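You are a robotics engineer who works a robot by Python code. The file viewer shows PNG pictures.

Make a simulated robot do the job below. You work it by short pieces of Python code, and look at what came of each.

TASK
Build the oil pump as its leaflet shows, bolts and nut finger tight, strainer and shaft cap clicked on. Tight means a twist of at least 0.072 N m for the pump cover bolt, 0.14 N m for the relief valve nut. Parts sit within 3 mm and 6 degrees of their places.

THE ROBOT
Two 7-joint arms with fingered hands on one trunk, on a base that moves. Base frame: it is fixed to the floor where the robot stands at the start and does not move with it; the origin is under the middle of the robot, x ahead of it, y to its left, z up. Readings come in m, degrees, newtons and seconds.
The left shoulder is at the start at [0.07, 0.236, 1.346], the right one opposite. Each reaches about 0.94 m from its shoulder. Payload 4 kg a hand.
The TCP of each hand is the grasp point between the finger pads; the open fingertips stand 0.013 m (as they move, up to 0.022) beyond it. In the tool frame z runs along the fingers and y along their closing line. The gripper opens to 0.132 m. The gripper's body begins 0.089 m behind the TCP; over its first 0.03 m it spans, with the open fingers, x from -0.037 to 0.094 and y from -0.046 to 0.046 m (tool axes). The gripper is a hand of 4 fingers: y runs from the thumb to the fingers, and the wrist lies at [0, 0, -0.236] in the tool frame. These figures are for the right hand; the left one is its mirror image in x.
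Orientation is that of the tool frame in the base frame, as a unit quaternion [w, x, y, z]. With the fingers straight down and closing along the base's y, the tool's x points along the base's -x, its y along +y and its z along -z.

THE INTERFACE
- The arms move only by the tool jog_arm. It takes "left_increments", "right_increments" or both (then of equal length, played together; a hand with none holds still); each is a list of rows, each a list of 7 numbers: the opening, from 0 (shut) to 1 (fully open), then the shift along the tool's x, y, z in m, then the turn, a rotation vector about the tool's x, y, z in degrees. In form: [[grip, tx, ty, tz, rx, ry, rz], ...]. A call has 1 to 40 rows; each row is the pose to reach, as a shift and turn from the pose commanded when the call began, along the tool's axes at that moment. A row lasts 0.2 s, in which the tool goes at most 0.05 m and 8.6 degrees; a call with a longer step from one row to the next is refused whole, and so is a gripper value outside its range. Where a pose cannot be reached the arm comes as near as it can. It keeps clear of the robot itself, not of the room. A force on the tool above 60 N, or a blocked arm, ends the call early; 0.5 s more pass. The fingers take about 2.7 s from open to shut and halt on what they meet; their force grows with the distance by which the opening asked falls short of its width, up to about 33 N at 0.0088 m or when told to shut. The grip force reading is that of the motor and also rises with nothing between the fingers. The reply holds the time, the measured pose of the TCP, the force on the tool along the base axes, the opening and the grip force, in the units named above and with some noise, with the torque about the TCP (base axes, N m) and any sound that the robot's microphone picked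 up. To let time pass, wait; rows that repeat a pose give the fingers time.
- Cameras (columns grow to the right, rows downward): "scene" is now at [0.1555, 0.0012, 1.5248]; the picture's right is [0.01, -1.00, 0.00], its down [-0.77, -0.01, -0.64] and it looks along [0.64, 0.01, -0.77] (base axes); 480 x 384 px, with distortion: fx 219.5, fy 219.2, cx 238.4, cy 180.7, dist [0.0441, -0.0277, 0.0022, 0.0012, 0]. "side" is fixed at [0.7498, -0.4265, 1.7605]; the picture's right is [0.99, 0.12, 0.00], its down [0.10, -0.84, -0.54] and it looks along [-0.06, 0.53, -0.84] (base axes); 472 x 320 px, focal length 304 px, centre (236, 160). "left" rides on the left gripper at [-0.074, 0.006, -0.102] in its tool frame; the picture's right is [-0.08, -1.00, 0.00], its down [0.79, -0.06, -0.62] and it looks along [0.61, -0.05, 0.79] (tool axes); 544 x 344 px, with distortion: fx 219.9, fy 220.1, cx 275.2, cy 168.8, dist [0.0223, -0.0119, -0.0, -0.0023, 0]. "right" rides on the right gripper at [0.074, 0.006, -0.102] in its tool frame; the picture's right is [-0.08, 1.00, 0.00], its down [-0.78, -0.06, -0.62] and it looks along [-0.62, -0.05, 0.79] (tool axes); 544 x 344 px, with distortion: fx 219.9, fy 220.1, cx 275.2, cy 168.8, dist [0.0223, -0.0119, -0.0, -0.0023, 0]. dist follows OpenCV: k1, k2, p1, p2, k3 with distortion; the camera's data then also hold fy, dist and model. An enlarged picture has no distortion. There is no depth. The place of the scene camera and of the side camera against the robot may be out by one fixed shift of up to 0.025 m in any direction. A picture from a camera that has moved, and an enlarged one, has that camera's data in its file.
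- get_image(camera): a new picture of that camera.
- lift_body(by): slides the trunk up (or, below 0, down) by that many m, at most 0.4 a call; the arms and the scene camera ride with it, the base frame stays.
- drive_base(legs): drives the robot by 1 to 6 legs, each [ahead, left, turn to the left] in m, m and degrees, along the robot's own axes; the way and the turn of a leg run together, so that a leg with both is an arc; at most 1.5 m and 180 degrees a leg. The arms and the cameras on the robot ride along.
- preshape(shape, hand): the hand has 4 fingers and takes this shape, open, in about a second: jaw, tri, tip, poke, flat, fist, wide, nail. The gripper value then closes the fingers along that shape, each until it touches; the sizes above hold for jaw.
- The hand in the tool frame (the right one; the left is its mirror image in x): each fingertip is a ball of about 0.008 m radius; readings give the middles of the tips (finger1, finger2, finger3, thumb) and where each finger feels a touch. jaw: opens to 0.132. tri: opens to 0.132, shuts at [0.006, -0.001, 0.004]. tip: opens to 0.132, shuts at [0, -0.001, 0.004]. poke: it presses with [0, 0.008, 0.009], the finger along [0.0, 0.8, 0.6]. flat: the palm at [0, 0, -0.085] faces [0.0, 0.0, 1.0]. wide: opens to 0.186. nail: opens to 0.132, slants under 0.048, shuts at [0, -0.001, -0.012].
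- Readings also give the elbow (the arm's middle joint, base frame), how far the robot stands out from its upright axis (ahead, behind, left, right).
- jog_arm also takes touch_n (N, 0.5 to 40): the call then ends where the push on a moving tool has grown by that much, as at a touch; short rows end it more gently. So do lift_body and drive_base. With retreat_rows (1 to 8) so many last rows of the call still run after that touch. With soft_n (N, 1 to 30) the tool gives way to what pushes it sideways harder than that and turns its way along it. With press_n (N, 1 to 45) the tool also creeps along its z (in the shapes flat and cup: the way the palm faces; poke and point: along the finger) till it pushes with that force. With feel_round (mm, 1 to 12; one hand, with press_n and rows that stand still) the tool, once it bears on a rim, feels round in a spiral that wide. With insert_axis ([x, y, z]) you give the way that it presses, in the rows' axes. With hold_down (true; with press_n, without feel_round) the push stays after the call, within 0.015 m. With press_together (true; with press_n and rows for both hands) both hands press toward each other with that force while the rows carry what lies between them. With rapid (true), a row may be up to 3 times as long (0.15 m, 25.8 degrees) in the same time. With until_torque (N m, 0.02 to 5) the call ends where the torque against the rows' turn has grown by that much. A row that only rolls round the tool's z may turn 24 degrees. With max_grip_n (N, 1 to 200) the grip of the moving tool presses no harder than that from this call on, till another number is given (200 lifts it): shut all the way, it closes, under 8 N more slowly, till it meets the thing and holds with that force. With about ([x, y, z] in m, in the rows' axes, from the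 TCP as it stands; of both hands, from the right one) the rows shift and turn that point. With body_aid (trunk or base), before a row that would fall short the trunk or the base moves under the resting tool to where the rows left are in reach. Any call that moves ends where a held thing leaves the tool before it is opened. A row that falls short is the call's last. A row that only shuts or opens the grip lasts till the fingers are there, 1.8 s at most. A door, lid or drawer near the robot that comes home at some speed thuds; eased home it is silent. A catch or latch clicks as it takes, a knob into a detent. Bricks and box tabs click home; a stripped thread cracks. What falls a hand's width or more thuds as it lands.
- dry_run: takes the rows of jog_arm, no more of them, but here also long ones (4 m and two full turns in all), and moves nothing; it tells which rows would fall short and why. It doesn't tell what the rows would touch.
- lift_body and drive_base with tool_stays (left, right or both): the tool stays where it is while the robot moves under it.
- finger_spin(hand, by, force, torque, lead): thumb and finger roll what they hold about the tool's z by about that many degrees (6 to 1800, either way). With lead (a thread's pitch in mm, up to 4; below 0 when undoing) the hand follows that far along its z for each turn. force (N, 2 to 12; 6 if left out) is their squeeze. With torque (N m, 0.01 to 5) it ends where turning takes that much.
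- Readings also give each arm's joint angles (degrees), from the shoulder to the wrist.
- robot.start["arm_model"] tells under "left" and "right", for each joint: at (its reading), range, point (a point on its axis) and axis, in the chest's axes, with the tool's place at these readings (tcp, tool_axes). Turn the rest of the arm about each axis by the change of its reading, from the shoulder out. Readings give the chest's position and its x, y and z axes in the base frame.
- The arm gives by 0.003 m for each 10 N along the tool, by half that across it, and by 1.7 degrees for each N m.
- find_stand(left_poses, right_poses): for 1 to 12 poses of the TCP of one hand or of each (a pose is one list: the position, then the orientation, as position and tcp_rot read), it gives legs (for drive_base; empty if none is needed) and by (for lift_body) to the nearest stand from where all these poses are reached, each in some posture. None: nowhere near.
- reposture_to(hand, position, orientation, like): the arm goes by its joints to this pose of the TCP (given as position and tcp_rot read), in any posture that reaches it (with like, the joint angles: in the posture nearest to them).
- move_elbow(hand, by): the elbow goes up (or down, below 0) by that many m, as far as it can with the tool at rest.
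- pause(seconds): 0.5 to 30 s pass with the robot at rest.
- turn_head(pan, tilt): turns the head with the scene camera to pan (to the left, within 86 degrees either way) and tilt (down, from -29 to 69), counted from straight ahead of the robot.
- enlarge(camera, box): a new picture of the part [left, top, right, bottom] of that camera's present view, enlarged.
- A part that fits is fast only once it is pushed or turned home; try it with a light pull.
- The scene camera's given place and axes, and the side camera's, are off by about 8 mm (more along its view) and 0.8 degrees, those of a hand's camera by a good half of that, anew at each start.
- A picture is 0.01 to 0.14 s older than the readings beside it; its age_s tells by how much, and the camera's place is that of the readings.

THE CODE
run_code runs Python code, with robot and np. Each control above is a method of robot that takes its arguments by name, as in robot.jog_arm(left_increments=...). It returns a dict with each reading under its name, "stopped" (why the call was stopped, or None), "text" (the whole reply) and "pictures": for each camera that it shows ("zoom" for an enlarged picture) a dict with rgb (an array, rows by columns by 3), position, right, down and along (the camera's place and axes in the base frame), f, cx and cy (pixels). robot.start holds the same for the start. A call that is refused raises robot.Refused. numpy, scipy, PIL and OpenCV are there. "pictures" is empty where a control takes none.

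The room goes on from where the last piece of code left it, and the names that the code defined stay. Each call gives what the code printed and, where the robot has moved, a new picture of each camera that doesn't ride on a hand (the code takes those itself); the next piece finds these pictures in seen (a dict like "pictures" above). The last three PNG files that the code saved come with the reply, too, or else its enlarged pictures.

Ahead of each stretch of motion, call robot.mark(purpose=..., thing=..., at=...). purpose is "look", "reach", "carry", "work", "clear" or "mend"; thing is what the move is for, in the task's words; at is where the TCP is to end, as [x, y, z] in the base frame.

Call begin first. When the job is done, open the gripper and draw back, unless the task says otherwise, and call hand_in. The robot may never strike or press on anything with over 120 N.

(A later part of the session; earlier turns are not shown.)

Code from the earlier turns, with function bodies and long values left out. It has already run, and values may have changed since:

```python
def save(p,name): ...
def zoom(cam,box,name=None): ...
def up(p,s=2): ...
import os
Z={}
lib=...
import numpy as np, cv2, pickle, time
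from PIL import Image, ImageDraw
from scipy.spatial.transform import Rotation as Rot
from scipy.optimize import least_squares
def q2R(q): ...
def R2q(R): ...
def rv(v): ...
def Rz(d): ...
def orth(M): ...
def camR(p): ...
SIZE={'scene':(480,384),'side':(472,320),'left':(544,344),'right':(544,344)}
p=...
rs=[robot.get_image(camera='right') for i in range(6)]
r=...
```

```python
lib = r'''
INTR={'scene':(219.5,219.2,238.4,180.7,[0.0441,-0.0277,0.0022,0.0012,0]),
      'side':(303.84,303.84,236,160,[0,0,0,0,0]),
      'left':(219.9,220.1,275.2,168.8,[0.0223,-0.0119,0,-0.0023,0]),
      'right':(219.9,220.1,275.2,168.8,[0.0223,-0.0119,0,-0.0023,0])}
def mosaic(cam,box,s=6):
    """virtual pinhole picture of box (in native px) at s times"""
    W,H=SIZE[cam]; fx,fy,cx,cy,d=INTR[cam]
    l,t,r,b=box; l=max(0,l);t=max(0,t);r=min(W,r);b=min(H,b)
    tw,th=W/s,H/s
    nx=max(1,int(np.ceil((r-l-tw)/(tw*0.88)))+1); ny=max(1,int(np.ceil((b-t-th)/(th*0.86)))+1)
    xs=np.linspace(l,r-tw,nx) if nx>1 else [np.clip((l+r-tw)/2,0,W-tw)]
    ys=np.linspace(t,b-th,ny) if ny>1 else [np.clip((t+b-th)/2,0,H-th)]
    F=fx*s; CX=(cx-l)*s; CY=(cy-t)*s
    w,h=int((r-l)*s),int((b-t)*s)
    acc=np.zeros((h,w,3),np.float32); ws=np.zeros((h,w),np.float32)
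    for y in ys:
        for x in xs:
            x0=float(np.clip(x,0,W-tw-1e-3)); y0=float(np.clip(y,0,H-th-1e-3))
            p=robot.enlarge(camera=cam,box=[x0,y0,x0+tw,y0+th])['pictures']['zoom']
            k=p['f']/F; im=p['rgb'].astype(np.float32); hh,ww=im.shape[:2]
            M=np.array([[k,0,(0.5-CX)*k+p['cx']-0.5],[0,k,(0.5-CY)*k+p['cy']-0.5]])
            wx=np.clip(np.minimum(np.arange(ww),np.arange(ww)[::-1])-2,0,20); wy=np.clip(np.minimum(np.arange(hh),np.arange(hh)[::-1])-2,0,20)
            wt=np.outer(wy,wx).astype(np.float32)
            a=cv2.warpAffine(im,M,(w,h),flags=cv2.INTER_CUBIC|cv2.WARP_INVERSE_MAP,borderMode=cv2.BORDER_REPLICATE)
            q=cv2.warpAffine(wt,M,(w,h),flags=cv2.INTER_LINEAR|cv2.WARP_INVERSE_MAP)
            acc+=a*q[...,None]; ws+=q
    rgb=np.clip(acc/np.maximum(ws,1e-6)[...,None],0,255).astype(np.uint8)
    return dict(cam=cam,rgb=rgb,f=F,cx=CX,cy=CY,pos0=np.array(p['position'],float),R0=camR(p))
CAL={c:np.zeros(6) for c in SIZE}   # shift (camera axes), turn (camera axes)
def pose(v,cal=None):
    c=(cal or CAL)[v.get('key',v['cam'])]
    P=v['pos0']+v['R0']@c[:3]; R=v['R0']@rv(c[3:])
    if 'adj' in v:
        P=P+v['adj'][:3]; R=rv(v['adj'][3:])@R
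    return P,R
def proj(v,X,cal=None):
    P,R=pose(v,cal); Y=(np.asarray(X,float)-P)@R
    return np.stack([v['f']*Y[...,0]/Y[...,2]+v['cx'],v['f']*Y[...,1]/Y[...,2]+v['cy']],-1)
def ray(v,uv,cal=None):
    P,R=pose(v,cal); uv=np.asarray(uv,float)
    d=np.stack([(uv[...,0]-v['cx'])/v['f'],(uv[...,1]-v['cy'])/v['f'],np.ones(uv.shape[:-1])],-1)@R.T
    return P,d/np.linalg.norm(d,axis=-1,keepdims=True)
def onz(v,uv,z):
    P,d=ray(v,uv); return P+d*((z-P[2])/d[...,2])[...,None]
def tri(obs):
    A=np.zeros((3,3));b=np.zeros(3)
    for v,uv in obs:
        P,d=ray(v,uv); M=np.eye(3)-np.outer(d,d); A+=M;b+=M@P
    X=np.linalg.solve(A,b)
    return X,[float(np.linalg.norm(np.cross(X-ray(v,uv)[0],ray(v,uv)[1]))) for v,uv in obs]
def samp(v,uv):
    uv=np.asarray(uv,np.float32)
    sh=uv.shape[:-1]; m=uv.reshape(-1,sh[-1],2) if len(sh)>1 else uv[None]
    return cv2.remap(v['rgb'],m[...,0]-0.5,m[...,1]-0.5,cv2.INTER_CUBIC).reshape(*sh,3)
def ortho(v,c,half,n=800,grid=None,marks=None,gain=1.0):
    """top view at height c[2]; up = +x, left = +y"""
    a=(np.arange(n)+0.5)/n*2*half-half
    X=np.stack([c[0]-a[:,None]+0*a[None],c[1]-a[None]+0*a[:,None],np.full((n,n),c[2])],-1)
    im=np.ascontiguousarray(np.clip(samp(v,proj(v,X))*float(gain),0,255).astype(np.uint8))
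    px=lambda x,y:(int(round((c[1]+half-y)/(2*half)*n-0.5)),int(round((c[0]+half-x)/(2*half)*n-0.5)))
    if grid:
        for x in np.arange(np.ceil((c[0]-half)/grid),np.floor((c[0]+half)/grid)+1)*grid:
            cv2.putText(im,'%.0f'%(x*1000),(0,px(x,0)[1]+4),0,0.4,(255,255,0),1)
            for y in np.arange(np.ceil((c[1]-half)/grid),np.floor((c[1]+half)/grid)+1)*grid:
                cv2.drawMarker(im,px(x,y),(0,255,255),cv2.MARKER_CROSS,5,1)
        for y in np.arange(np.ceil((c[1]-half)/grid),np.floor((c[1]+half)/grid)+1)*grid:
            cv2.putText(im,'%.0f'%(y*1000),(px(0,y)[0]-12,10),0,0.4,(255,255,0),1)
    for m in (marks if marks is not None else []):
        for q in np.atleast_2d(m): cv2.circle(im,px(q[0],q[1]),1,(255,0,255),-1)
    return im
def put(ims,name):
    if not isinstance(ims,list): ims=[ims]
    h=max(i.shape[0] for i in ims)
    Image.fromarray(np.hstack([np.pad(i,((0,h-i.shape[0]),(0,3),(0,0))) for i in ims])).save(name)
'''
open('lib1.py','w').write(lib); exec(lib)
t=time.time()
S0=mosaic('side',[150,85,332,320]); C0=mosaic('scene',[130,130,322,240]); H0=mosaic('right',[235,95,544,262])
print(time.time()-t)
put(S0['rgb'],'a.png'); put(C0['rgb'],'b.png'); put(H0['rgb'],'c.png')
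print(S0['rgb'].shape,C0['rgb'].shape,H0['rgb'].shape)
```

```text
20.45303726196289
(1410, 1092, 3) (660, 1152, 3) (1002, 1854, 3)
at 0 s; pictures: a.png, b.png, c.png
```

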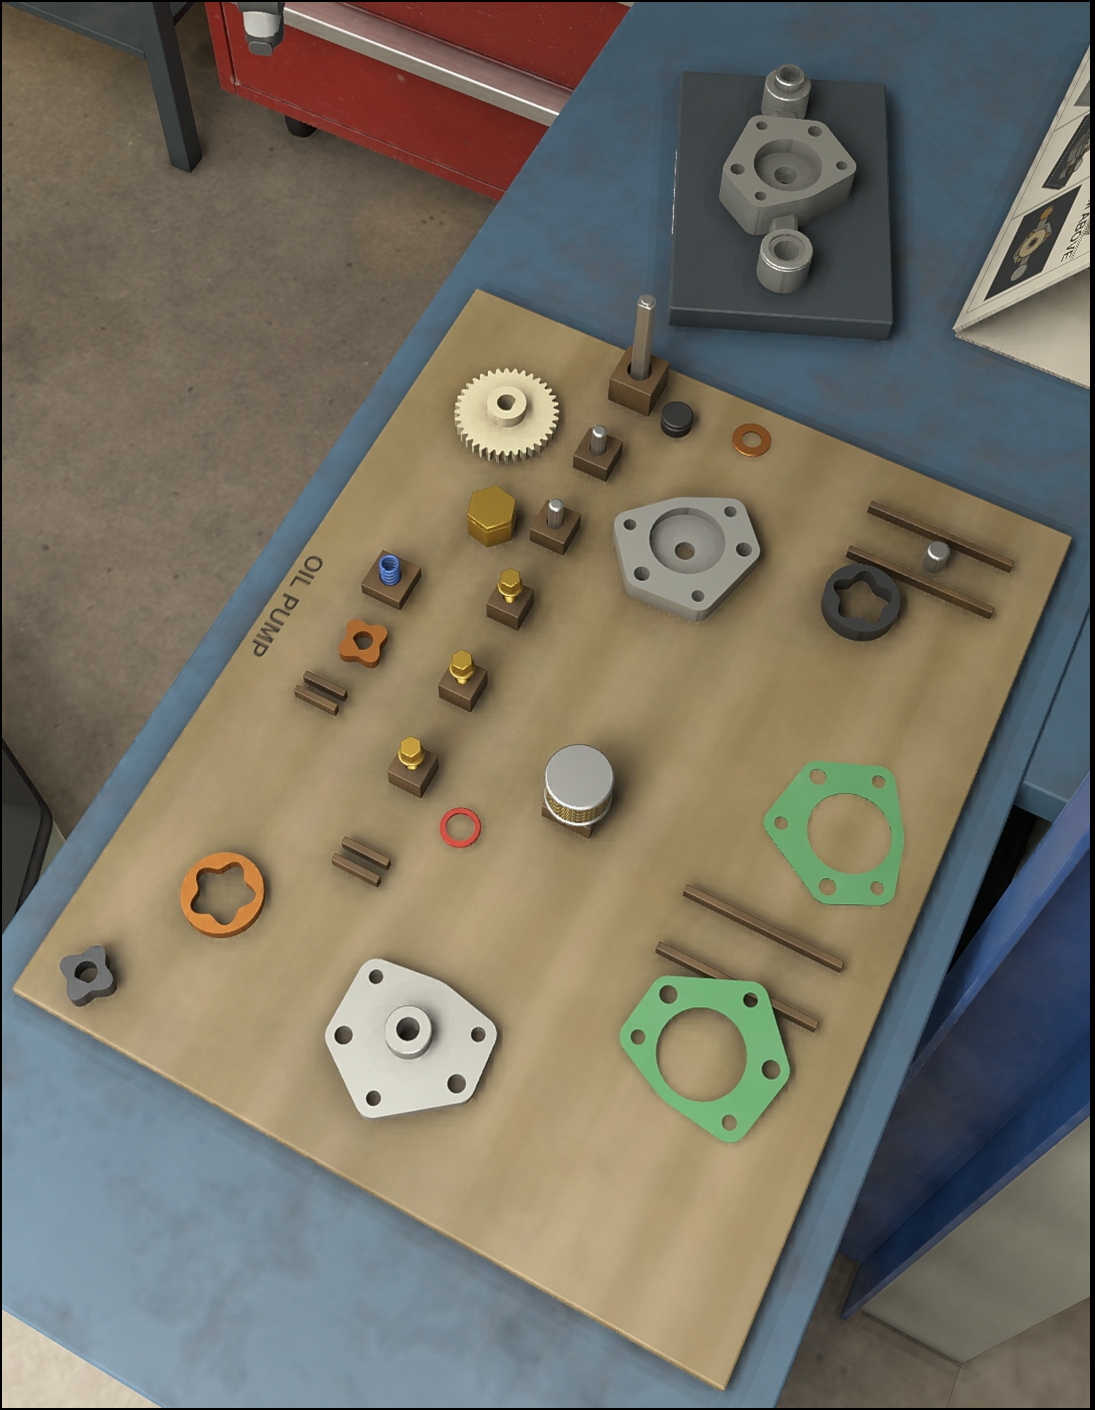

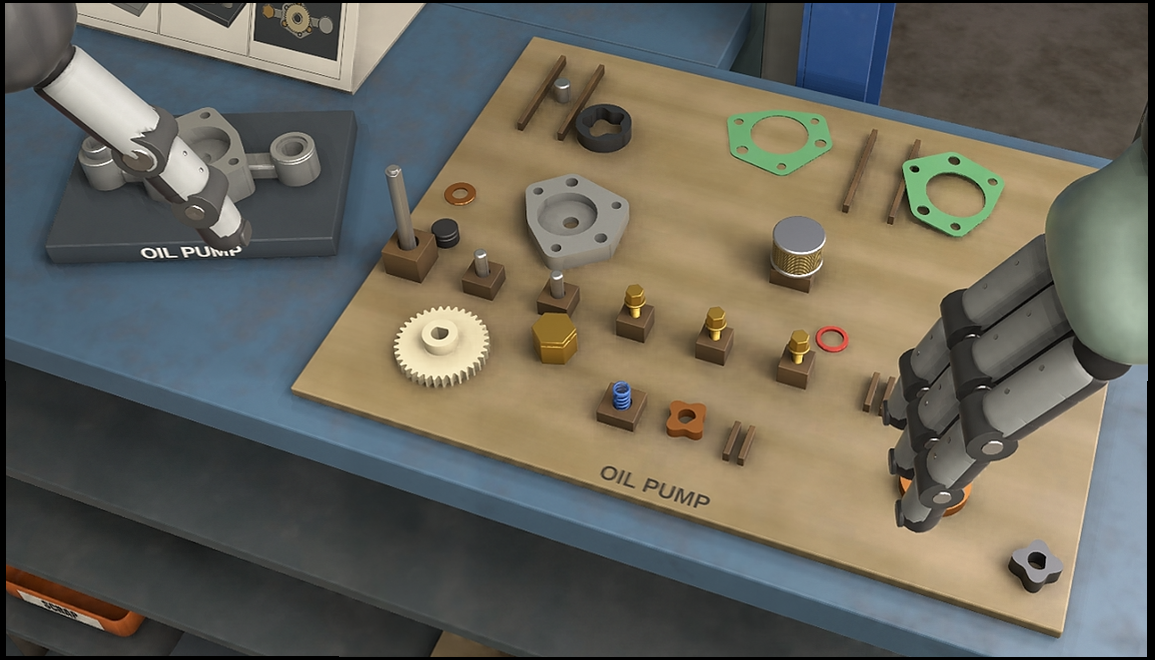

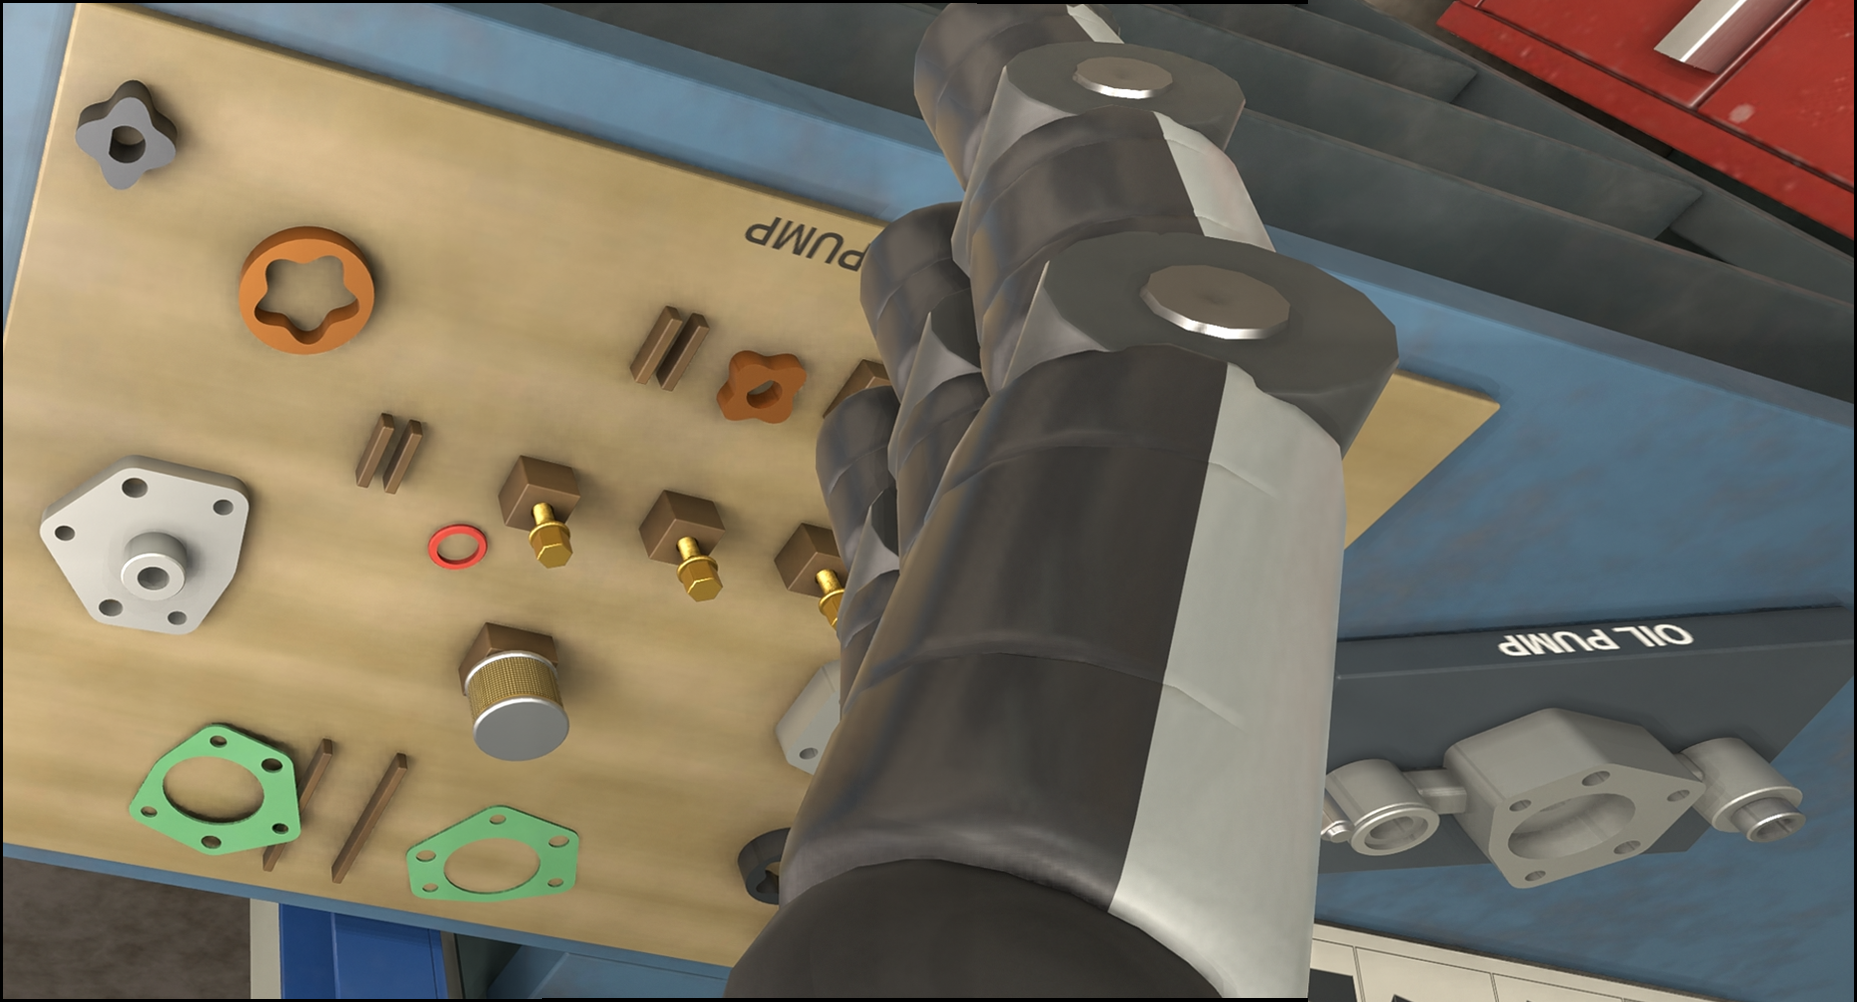

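```python
F={
'gA1':[(S0,(818,776)),(C0,(742,150)),(H0,(559,841))],
'gA2':[(S0,(879,781)),(C0,(738,121)),(H0,(556,883))],
'gA3':[(S0,(781,822)),(C0,(781,167)),(H0,(497,819))],
'gA4':[(S0,(827,886)),(C0,(818,141)),(H0,(425,856))],
'gA5':[(S0,(877,887)),(C0,(814,120)),(H0,(430,887))],
'gB1':[(S0,(668,993)),(C0,(923,211)),(H0,(272,765))],
'gB2':[(S0,(751,1000)),(C0,(915,170)),(H0,(280,828))],
'gB3':[(S0,(638,1037)),(C0,(958,229)),(H0,(218,741))],
'gB4':[(S0,(771,1069)),(C0,(954,160)),(H0,(211,842))],
'gB5':[(S0,(729,1123)),(C0,(993,183)),(H0,(149,811))],
'cv1':[(S0,(376,976)),(H0,(223,507))],'cv2':[(S0,(343,1035)),(H0,(134,487))],'cv3':[(S0,(373,1098)),(H0,(64,533))],
'cv4':[(S0,(457,1083)),(H0,(111,607))],'cv5':[(S0,(478,1034)),(H0,(177,618))],'cvb':[(S0,(408,1028)),(H0,(153,577))],
'h1':[(S0,(761,125)),(H0,(1678,795))],'h2':[(S0,(815,131)),(H0,(1628,846))],'h3':[(S0,(842,165)),(H0,(1535,876)),(C0,(205,116))],
'h4':[(S0,(760,196)),(H0,(1520,805)),(C0,(234,161))],'h5':[(S0,(737,169)),(H0,(1596,778))],
'hstr':[(S0,(787,246)),(H0,(1392,829)),(C0,(292,145))],'hrel':[(S0,(789,74)),(H0,(1778,826))],
'str':[(S0,(579,776)),(C0,(799,234)),(H0,(520,729))],
'oring':[(S0,(460,827)),(C0,(832,338)),(H0,(458,547))],
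'wash':[(S0,(752,439)),(C0,(460,194))],
'm1':[(S0,(629,524)),(C0,(556,248))],'m2':[(S0,(730,511)),(C0,(538,192))],'m3':[(S0,(744,549)),(C0,(572,182))],
'm4':[(S0,(698,596)),(C0,(617,205)),(H0,(808,753))],'m5':[(S0,(642,573)),(C0,(601,238))],
'shaft':[(S0,(646,301)),(C0,(393,170)),(H0,(1333,830))],
'bin':[(S0,(86,972)),(C0,(1037,560)),(H0,(127,143))],
'oin':[(S0,(363,640)),(C0,(687,416)),(H0,(764,393))],
'oout':[(S0,(222,892)),(H0,(307,297))],
'bout':[(S0,(861,596)),(C0,(604,121))],
'b1':[(S0,(511,579)),(C0,(635,291))],'b2':[(S0,(462,660)),(C0,(716,314)),(H0,(703,588))],'b3':[(S0,(411,746)),(C0,(799,337)),(H0,(552,554))],
'd1':[(S0,(599,431)),(C0,(481,254))],'d2':[(S0,(556,505)),(C0,(557,275))],
'cap':[(S0,(678,414)),(C0,(445,227))],'gear':[(S0,(506,402)),(C0,(440,332))],'nut':[(S0,(491,507)),(C0,(554,327))],
'spring':[(S0,(389,561)),(C0,(621,386))],'pist':[(S0,(938,550)),(C0,(562,84))],
'k1':[(S0,(478,289)),(C0,(291,388)),(H0,(1500,406))],'k2':[(S0,(1071,538)),(C0,(533,37))],'k3':[(S0,(14,989)),(C0,(1060,633))],
}
names=list(F); X0=np.array([tri(F[n])[0] for n in names])
cams=['side','scene','right']
def res(p):
    cal={c:p[6*i:6*i+6] for i,c in enumerate(cams)}; X=p[18:].reshape(-1,3); r=[]
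    for n,x in zip(names,X):
        for v,uv in F[n]: r+=list((proj(v,x,cal)-uv)/0.7)
    for c,(a,b) in zip(cams,[(.008,.8),(.008,.8),(.004,.4)]):
        r+=list(cal[c][:3]/a)+list(np.degrees(cal[c][3:])/b)
    d=dict(zip(names,X))
    for g in (['k1','k2','k3'],['gA1','gA2','gA3','gA4','gA5'],['m1','m2','m3','m4','m5'],['cv1','cv2','cv3','cv4','cv5'],['h1','h2','h3','h4','h5']):
        z=np.array([d[n][2] for n in g]); r+=list((z-z.mean())/0.0003)
    r.append((d['gA1'][2]-d['k1'][2]-0.001)/0.0007)
    return np.array(r)
s=least_squares(res,np.r_[np.zeros(18),X0.ravel()],loss='soft_l1',x_scale=0.001)
for i,c in enumerate(cams): CAL[c]=s.x[6*i:6*i+6]; print(c,CAL[c][:3],np.degrees(CAL[c][3:]))
P0=dict(zip(names,s.x[18:].reshape(-1,3)))
for n in names: print(n,P0[n],np.round([np.linalg.norm(proj(v,P0[n])-uv) for v,uv in F[n]],1))
```

```text
side [0.0093 0.0188 0.001 ] [-0.302  -0.0503  0.1105]
scene [ 0.0022 -0.0056  0.0047] [0.9394 0.4492 0.6572]
right [ 0.0016 -0.0021 -0.0047] [ 0.114   0.1253 -0.1872]
gA1 [ 0.8705 -0.0691  0.8749] [0.3 0.2 0.3]
gA2 [ 0.9015 -0.0681  0.8751] [0.6 0.5 0.2]
gA3 [ 0.8527 -0.0964  0.8751] [0.5 0.4 0.5]
gA4 [ 0.8769 -0.1267  0.8752] [0.6 3.5 0.7]
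gA5 [ 0.9011 -0.1243  0.8751] [0.1 1.4 0.5]
gB1 [ 0.8023 -0.1899  0.8809] [0.3 0.6 0.2]
gB2 [ 0.8413 -0.1891  0.8829] [0.1 1.1 0.4]
gB3 [ 0.7899 -0.211   0.8775] [0.2 3.4 0.5]
gB4 [ 0.8524 -0.2192  0.8807] [0.2 0.4 0.2]
gB5 [ 0.8347 -0.2444  0.8762] [0.3 1.  0.9]
cv1 [ 0.6636 -0.1983  0.8816] [0.2 0.1]
cv2 [ 0.6526 -0.2273  0.8816] [0.1 0.1]
cv3 [ 0.6712 -0.2539  0.8817] [0.2 0.2]
cv4 [ 0.7084 -0.2427  0.8815] [0.3 0.4]
cv5 [ 0.7154 -0.2194  0.8816] [0.1 0.1]
cvb [ 0.6833 -0.2237  0.8933] [0.5 0.4]
h1 [0.819  0.3361 0.9115] [0.5 0.2]
h2 [0.8515 0.3359 0.9113] [0.8 0.5]
h3 [0.8688 0.3099 0.9115] [0.1 0.3 1.1]
h4 [0.8209 0.2801 0.9116] [0.3 0.3 0.5]
h5 [0.8062 0.2997 0.9116] [0.4 0.2]
hstr [0.839  0.2444 0.9077] [3.3 0.6 2.5]
hrel [0.8339 0.3761 0.9167] [0.1 0.1]
str [ 0.7501 -0.0983  0.9115] [0.2 1.  0.3]
oring [ 0.693  -0.1176  0.8759] [0.4 0.5 0.4]
wash [0.8273 0.1315 0.874 ] [0.3 0.4]
m1 [0.7624 0.0603 0.8869] [0.1 0.2]
m2 [0.8165 0.075  0.8867] [0.3 0.8]
m3 [0.8255 0.0519 0.8868] [0.1 0.2]
m4 [0.8026 0.0207 0.8869] [0.3 0.6 0.5]
m5 [0.7718 0.0308 0.8868] [0.3 0.4]
shaft [0.7601 0.1565 0.9601] [1.5 1.3 1. ]
bin [ 0.5271 -0.2134  0.8859] [0.4 0.6 0.3]
oin [ 0.6286 -0.0235  0.8816] [0.3 0.7 0.3]
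oout [ 0.5824 -0.1663  0.8817] [0.2 0.1]
bout [0.8888 0.0307 0.8868] [0.1 0.2]
b1 [0.704  0.0072 0.9096] [0.3 0.4]
b2 [ 0.6849 -0.0424  0.9104] [0.1 0.4 0.2]
b3 [ 0.6661 -0.0923  0.9105] [0.8 1.  1.2]
d1 [0.7408 0.1068 0.9048] [0.4 0.4]
d2 [0.7223 0.057  0.9048] [0.2 0.2]
cap [0.7839 0.1363 0.8853] [0.1 0.1]
gear [0.6865 0.129  0.8916] [0.1 0.1]
nut [0.687  0.0576 0.8953] [0.4 0.4]
spring [0.6377 0.0155 0.8997] [0. 0.]
pist [0.9295 0.0629 0.8879] [0.1 0.1]
k1 [0.6581 0.2212 0.8726] [0.4 0.6 0.3]
k2 [1.0055 0.0887 0.8724] [0.7 1.3]
k3 [ 0.4909 -0.2219  0.8723] [0.3 0.3]
at 0 s; pictures: none, as the robot has not moved
```

```python
put([ortho(S0,[0.836,0.31,0.9115],0.045,600,0.01),ortho(H0,[0.836,0.31,0.9115],0.045,600,0.01)],'a.png')
put([ortho(S0,[0.795,0.048,0.8868],0.045,500,0.01),ortho(S0,[0.683,-0.226,0.8816],0.045,500,0.01),ortho(S0,[0.88,-0.097,0.875],0.045,500,0.01)],'b.png')
put(ortho(robot.start['pictures']['scene']|dict(cam='scene',pos0=C0['pos0'],R0=C0['R0']),[0.7,0.3,0.867],0.75,900,0.1),'c.png')
```

```text
at 0 s; pictures: a.png, b.png, c.png
```

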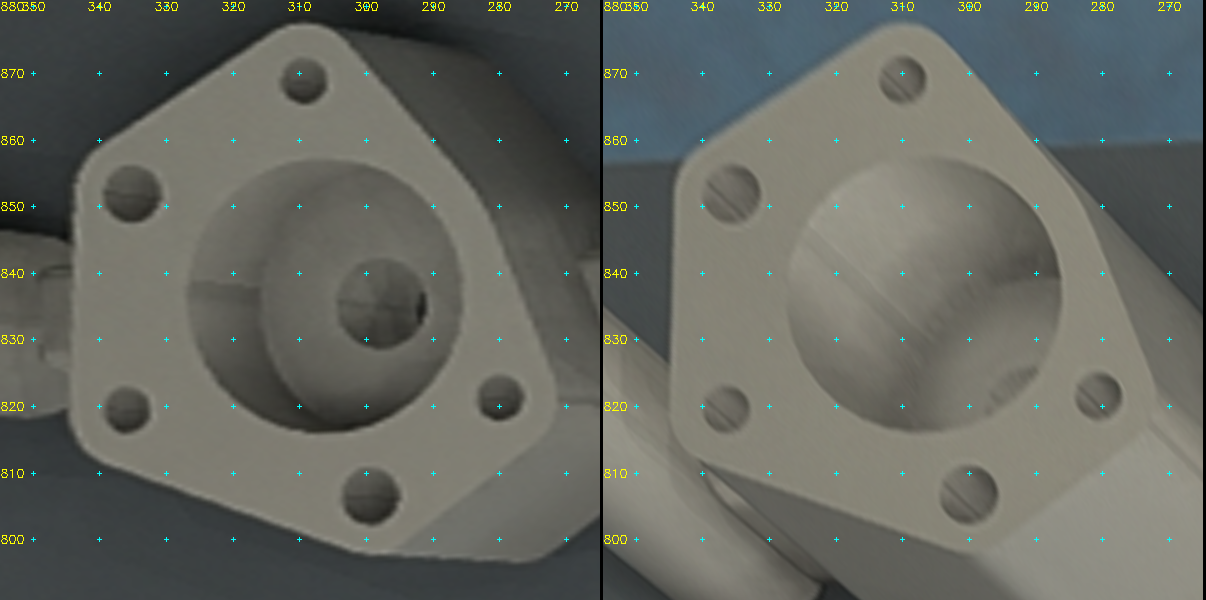

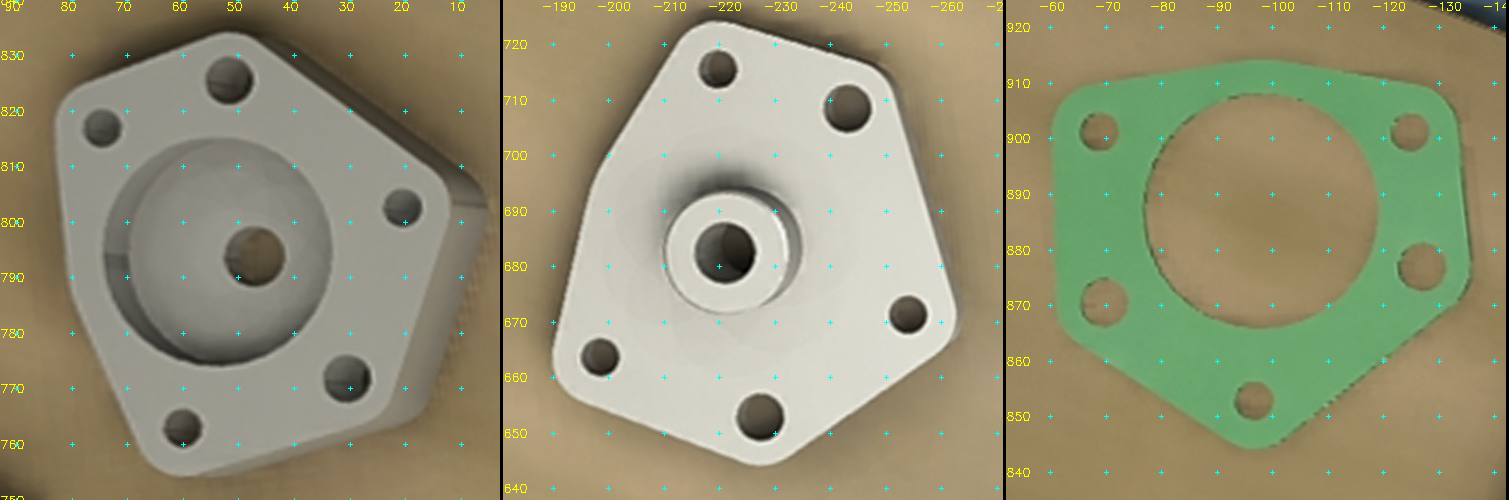

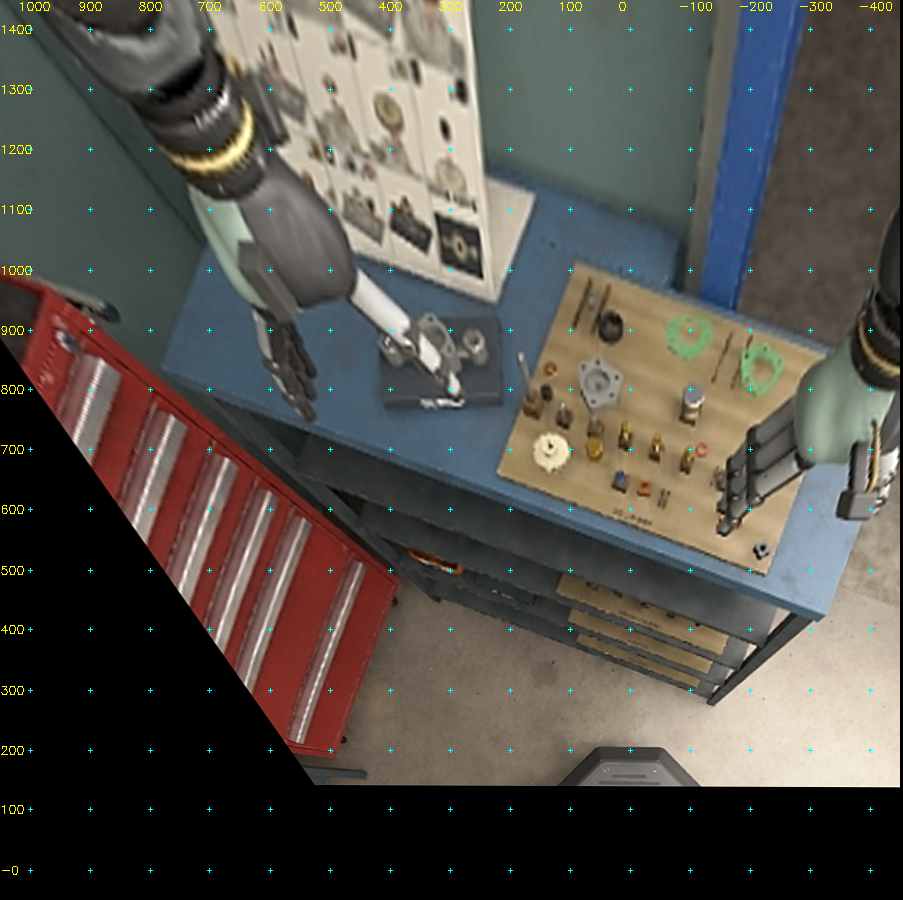

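```python
lib = r'''
AM=robot.start['arm_model']
def fk(hand,q,full=False):
    m=AM[hand]; R=np.eye(3); t=np.zeros(3); pts=[]
    for i in range(7):
        a=np.array(m['axis'][i]); a/=np.linalg.norm(a); p=np.array(m['point'][i])
        pts.append(R@p+t)
        Ri=rv(a*np.radians(q[i]-m['at'][i])); t=t+R@(p-Ri@p); R=R@Ri
    P=R@np.array(m['tcp'])+t; Rt=R@np.array(m['tool_axes']).T
    return (P,Rt,np.array(pts)) if full else (P,Rt)
def ik(hand,P,R,q0,w=0.002,qref=None):
    lo,hi=np.array(AM[hand]['range']).T; q0=np.clip(q0,lo+1.01,hi-1.01); qref=q0 if qref is None else qref
    def f(q):
        p,r=fk(hand,q); return np.r_[(p-P)*100,Rot.from_matrix(r@R.T).as_rotvec()*30,(q-qref)*w]
    s=least_squares(f,q0,bounds=(lo+1,hi-1),max_nfev=60); return s.x,np.linalg.norm(s.fun[:6])
RD=np.diag([-1.,1,-1])
def Rdown(yaw): return Rz(yaw)@RD
'''
open('lib2.py','w').write(lib); exec(lib)
tg={'house':(0.836,0.31,0.92),'househi':(0.836,0.31,1.03),'rel':(0.834,0.376,0.93),'bin':(0.527,-0.213,0.89),'gB':(0.82,-0.21,0.89),'gA':(0.88,-0.097,0.89),'pist':(0.93,0.063,0.89),'gear':(0.686,0.129,0.89),'oin':(0.629,-0.023,0.89),'cover':(0.683,-0.224,0.89)}
def test(hand,bx,by,h,dz):
    Rb=Rz(h); c=np.array([bx,by,1.3456+dz])+Rb@[0.005,0,0]
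    print(hand,bx,by,h,dz,'u=%.3f w=%.3f'%(bx*.936-by*.353,bx*.353+by*.936))
    for n,t in tg.items():
        q0=np.array(AM[hand]['at'],float); q0[:6]=[70,30,-70,70,-50,40] if True else q0[:6]; q0[6]=0
        best=None
        P=Rb.T@(np.array(t)-c)
        lo,hi=np.array(AM[hand]['range']).T
        def f(q):
            p,r=fk(hand,np.r_[q,0]); return np.r_[(p-P)*100,(r[:,2]-[0,0,-1])*30,(q-np.array(AM[hand]['at'][:6]))*0.001]
        s=least_squares(f,np.clip(AM[hand]['at'][:6],lo[:6]+4,hi[:6]-4),bounds=(lo[:6]+3,hi[:6]-3))
        p,r,pts=fk(hand,np.r_[s.x,0],True); r=Rb@r
        print('  ',n,np.round(s.x),'err %.2f'%np.linalg.norm(s.fun[:6]),'yaw at q7=0: %.0f'%np.degrees(np.arctan2(-r[1,0],-r[0,0])),'elbow',np.round(Rb@pts[3]+c,2))
test('right',0.28,0.32,-10,-0.1)
test('left',0.2,-0.08,-10,-0.1)
```

```text
right 0.28 0.32 -10 -0.1 u=0.149 w=0.398
   house [ 100.   -9. -111.   66.  -73.   19.] err 0.00 yaw at q7=0: 66 elbow [0.65 0.1  1.3 ]
   househi [ 112.   -9. -107.   66.  -80.   28.] err 0.00 yaw at q7=0: 64 elbow [0.64 0.1  1.36]
   rel [  99.  -20. -109.   53.  -78.   20.] err 0.00 yaw at q7=0: 63 elbow [0.64 0.17 1.29]
   bin [ 68.  94. -78. 121. -81.  -4.] err 0.00 yaw at q7=0: 17 elbow [ 0.25 -0.27  1.25]
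   gB [  98.   42. -118.   61.  -73.   16.] err 0.00 yaw at q7=0: 10 elbow [ 0.54 -0.18  1.27]
   gA [  97.   27. -118.   56.  -72.   19.] err 0.00 yaw at q7=0: 20 elbow [ 0.6  -0.11  1.27]
   pist [  97.    5. -125.   46.  -69.   29.] err 0.00 yaw at q7=0: 34 elbow [0.65 0.01 1.27]
   gear [  98.   30. -109.  117.  -74.   -0.] err 0.00 yaw at q7=0: 76 elbow [ 0.59 -0.12  1.28]
   oin [ 101.   59. -113.  127.  -76.   -3.] err 0.00 yaw at q7=0: 57 elbow [ 0.46 -0.24  1.28]
   cover [ 103.   68. -115.   94.  -76.    4.] err 0.00 yaw at q7=0: 16 elbow [ 0.41 -0.26  1.27]
left 0.2 -0.08 -10 -0.1 u=0.215 w=-0.004
   house [ 112.   54. -132.   76.  -70.   18.] err 0.00 yaw at q7=0: 150 elbow [0.57 0.37 1.31]
   househi [ 126.   52. -135.   75.  -81.   25.] err 0.00 yaw at q7=0: 154 elbow [0.55 0.36 1.36]
   rel [ 113.   57. -134.   68.  -72.   20.] err 0.00 yaw at q7=0: 161 elbow [0.55 0.38 1.31]
   bin [ 105.   -5. -111.  112.  -64.    6.] err 0.00 yaw at q7=0: 55 elbow [0.63 0.02 1.32]
   gB [ 100.  -10. -129.   51.  -63.   32.] err 0.00 yaw at q7=0: 104 elbow [ 0.63 -0.    1.29]
   gA [  99.    2. -130.   51.  -63.   31.] err 0.00 yaw at q7=0: 117 elbow [0.65 0.07 1.28]
   pist [  99.   15. -134.   48.  -63.   34.] err 0.00 yaw at q7=0: 133 elbow [0.66 0.15 1.28]
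   gear [ 113.   53. -129.  119.  -66.    2.] err 0.00 yaw at q7=0: 108 elbow [0.57 0.36 1.32]
   oin [ 108.   29. -121.  123.  -64.    2.] err 0.00 yaw at q7=0: 80 elbow [0.64 0.23 1.33]
   cover [ 103.   -3. -117.   85.  -64.   15.] err 0.00 yaw at q7=0: 82 elbow [0.64 0.04 1.31]
at 0 s; pictures: none, as the robot has not moved
```

```python
test('right',0.28,0.30,0,-0.08)
sc=robot.start['pictures']['scene']
def undist(cam,uv):
    fx,fy,cx,cy,d=INTR[cam]; K=np.array([[fx,0,cx],[0,fy,cy],[0,0,1]])
    return cv2.undistortPoints(np.array([[uv]],float),K,np.array(d,float))[0,0]
def nat(cam,p): return dict(cam=cam,f=1,cx=0,cy=0,pos0=np.array(p['position']),R0=camR(p))
vs=nat('scene',sc)
for uv,z in (((117,243),0.1),((27,355),0.1),((290,312),0),((135,250),0.0)):
    X=onz(vs,undist('scene',uv),z); print(uv,X,'u %.3f w %.3f'%(X[0]*.936-X[1]*.353,X[0]*.353+X[1]*.936))
for z in (0.8,0.9,1.0):
    X=onz(vs,undist('scene',(27,146)),z); print(z,X,'u %.3f w %.3f'%(X[0]*.936-X[1]*.353,X[0]*.353+X[1]*.936))
vd=nat('side',robot.start['pictures']['side'])
print('leaflet top right',tri([(vs,undist('scene',(195,72))),(vd,undist('side',(394,82)))]))
print('leaflet bottom right',tri([(vs,undist('scene',(189,145))),(vd,undist('side',(309,140)))]))
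print(robot.find_stand(right_poses=[list(t)+R2q(Rdown(30)) for t in tg.values()])['text'])
```

```text
right 0.28 0.3 0 -0.08 u=0.156 w=0.380
   house [  98.    4. -110.   77.  -73.   13.] err 0.00 yaw at q7=0: 73 elbow [0.7  0.07 1.31]
   househi [ 109.    4. -106.   78.  -80.   22.] err 0.00 yaw at q7=0: 73 elbow [0.68 0.07 1.37]
   rel [  99.   -7. -111.   66.  -73.   18.] err 0.00 yaw at q7=0: 75 elbow [0.69 0.14 1.31]
   bin [  93.  111. -105.  126.  -81.   -8.] err 0.00 yaw at q7=0: 15 elbow [ 0.26 -0.27  1.25]
   gB [  99.   60. -117.   75.  -72.    9.] err 0.00 yaw at q7=0: 15 elbow [ 0.55 -0.22  1.28]
   gA [  97.   45. -116.   72.  -71.   11.] err 0.00 yaw at q7=0: 27 elbow [ 0.61 -0.16  1.28]
   pist [  95.   24. -116.   62.  -71.   15.] err 0.00 yaw at q7=0: 40 elbow [ 0.68 -0.05  1.28]
   gear [  97.   40. -111.  124.  -73.   -5.] err 0.00 yaw at q7=0: 83 elbow [ 0.64 -0.13  1.29]
   oin [ 100.   71. -116.  134.  -76.   -9.] err 0.00 yaw at q7=0: 61 elbow [ 0.49 -0.26  1.28]
   cover [ 102.   84. -115.  102.  -77.   -1.] err 0.00 yaw at q7=0: 17 elbow [ 0.41 -0.28  1.27]
(117, 243) [0.8352 0.8274 0.1   ] u 0.490 w 1.069
(27, 355) [0.229  1.0787 0.1   ] u -0.166 w 1.090
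(290, 312) [ 0.4385 -0.3082  0.    ] u 0.519 w -0.134
(135, 250) [0.8276 0.7385 0.    ] u 0.514 w 0.983
0.8 [1.025  1.0523 0.8   ] u 0.588 w 1.347
0.9 [0.906 0.907 0.9  ] u 0.528 w 1.169
1.0 [0.7871 0.7616 1.    ] u 0.468 w 0.991
leaflet top right (array([1.0976, 0.1909, 1.1554]), [0.030278328450561845, 0.030278328450561866])
leaflet bottom right (array([0.9425, 0.2227, 0.8725]), [0.000642378765605688, 0.0006423787656055917])
legs: [[0.3, 0.3, 0.0]]
by: -0.1
at 0 s; pictures: scene, side
```

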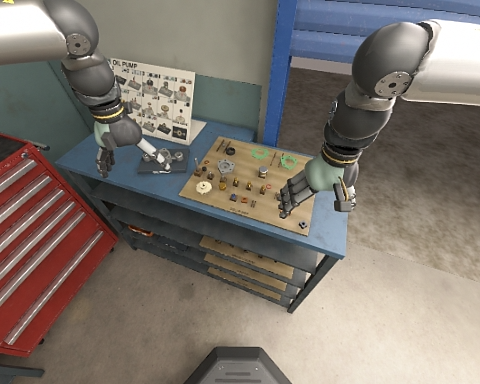

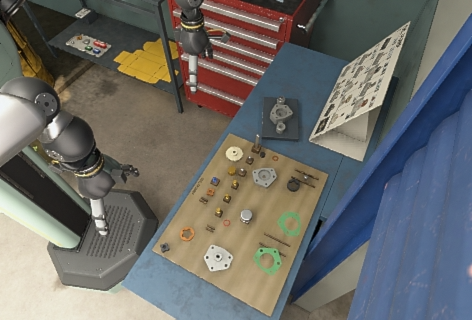

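```python
robot.mark(purpose='reach',thing='dowel',at=[0.70,0.113,1.04])
r=robot.drive_base(legs=[[0.25,0.29,0]]); print(r['text'])
r=robot.lift_body(by=-0.08); print(r['text'])
LAST=r
```

```text
time_s: 2.9
left_position: [0.8075, 0.5491, 1.1257]
left_tcp_rot: [-0.002, -0.001, 1.0, 0.0]
left_ft_force: [0.5, 0.5, -0.9]
left_ft_torque: [0.01, 0.02, 0.01]
left_grip_width: 0.1317
left_grip_force: 0.2
left_shape: jaw
left_fingertips: [[-0.0229, 0.0741, 0.0054], [0.0, 0.0736, 0.005], [0.0226, 0.0739, 0.0047], [-0.0007, -0.076, 0.0046]]
left_joint angles: [121.7, 37.5, -121.7, 95.5, -76.6, 23.5, -126.2]
left_elbow: [0.5701, 0.7171, 1.484]
right_position: [0.6977, 0.1139, 1.1168]
right_tcp_rot: [-0.001, -0.001, 1.0, -0.001]
right_ft_force: [0.2, 0.4, 0.6]
right_ft_torque: [0.0, 0.01, -0.01]
right_grip_width: 0.1319
right_grip_force: 0.2
right_shape: jaw
right_fingertips: [[0.0229, 0.0744, 0.0047], [-0.0007, 0.0744, 0.0045], [-0.0231, 0.0742, 0.0045], [0.0001, -0.0744, 0.0039]]
right_joint angles: [113.2, 40.6, -102.3, 120.5, -83.7, 16.5, 78.9]
right_elbow: [0.578, -0.1504, 1.4521]
trunk travel left (down, up): [-0.825, 0.115]
robot x, y, heading: [0.2479, 0.288, 0.0]
stands out: [0.663, 0.288, 0.511, 0.509]
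chest position: [0.2512, 0.2915, 1.3461]
chest axes: [[1.0, 0.0013, -0.0046], [-0.0013, 1.0, -0.0009], [0.0046, 0.0009, 1.0]]
head pan, tilt: [0.6, 50.0]
time_s: 4.4
left_position: [0.8056, 0.5473, 1.0491]
left_tcp_rot: [-0.001, -0.001, 1.0, 0.0]
left_ft_force: [0.6, 0.0, -0.1]
left_ft_torque: [-0.03, -0.02, -0.01]
left_grip_width: 0.1317
left_grip_force: 0.0
left_shape: jaw
left_fingertips: [[-0.0229, 0.0741, 0.0054], [0.0, 0.0736, 0.005], [0.0226, 0.0739, 0.0047], [-0.0007, -0.076, 0.0046]]
left_joint angles: [121.6, 37.6, -121.4, 95.5, -76.7, 23.3, -126.2]
left_elbow: [0.5701, 0.7144, 1.4051]
right_position: [0.6962, 0.1141, 1.0376]
right_tcp_rot: [0.0, -0.001, 1.0, 0.0]
right_ft_force: [-0.1, 0.0, -0.4]
right_ft_torque: [-0.03, 0.0, 0.0]
right_grip_width: 0.1319
right_grip_force: 0.0
right_shape: jaw
right_fingertips: [[0.0229, 0.0744, 0.0047], [-0.0007, 0.0744, 0.0045], [-0.0231, 0.0742, 0.0045], [0.0001, -0.0744, 0.0039]]
right_joint angles: [113.0, 40.7, -102.1, 120.5, -83.9, 16.4, 78.9]
right_elbow: [0.5785, -0.1469, 1.3736]
trunk travel left (down, up): [-0.745, 0.195]
robot x, y, heading: [0.2479, 0.288, 0.0]
stands out: [0.661, 0.288, 0.51, 0.51]
chest position: [0.248, 0.2899, 1.2653]
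chest axes: [[1.0, 0.0011, -0.0034], [-0.0011, 1.0, -0.0001], [0.0034, 0.0001, 1.0]]
head pan, tilt: [0.6, 50.0]
at 4 s; pictures: scene, side
```

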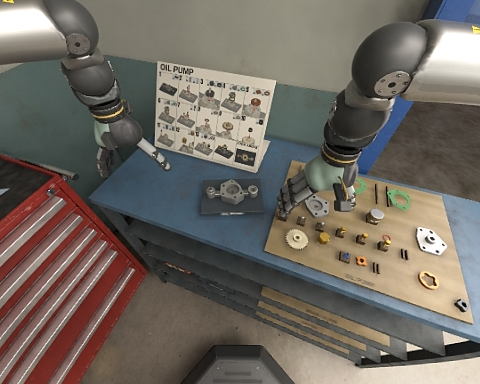

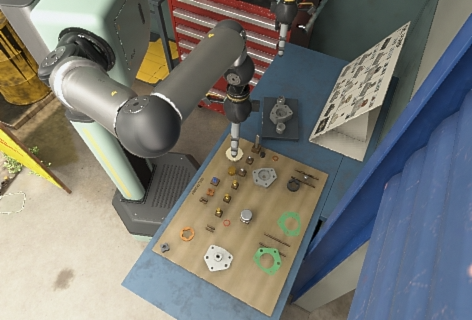

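```python
LF=mosaic('scene',[150,56,282,176]); put(LF['rgb'],'a.png')
C1=mosaic('scene',[195,150,480,335]); put(C1['rgb'],'b.png')
H1=mosaic('right',[100,0,544,290]); put(cv2.resize(H1['rgb'],None,fx=0.6,fy=0.6,interpolation=cv2.INTER_AREA),'c.png')
```

```text
at 4 s; pictures: a.png, b.png, c.png
```

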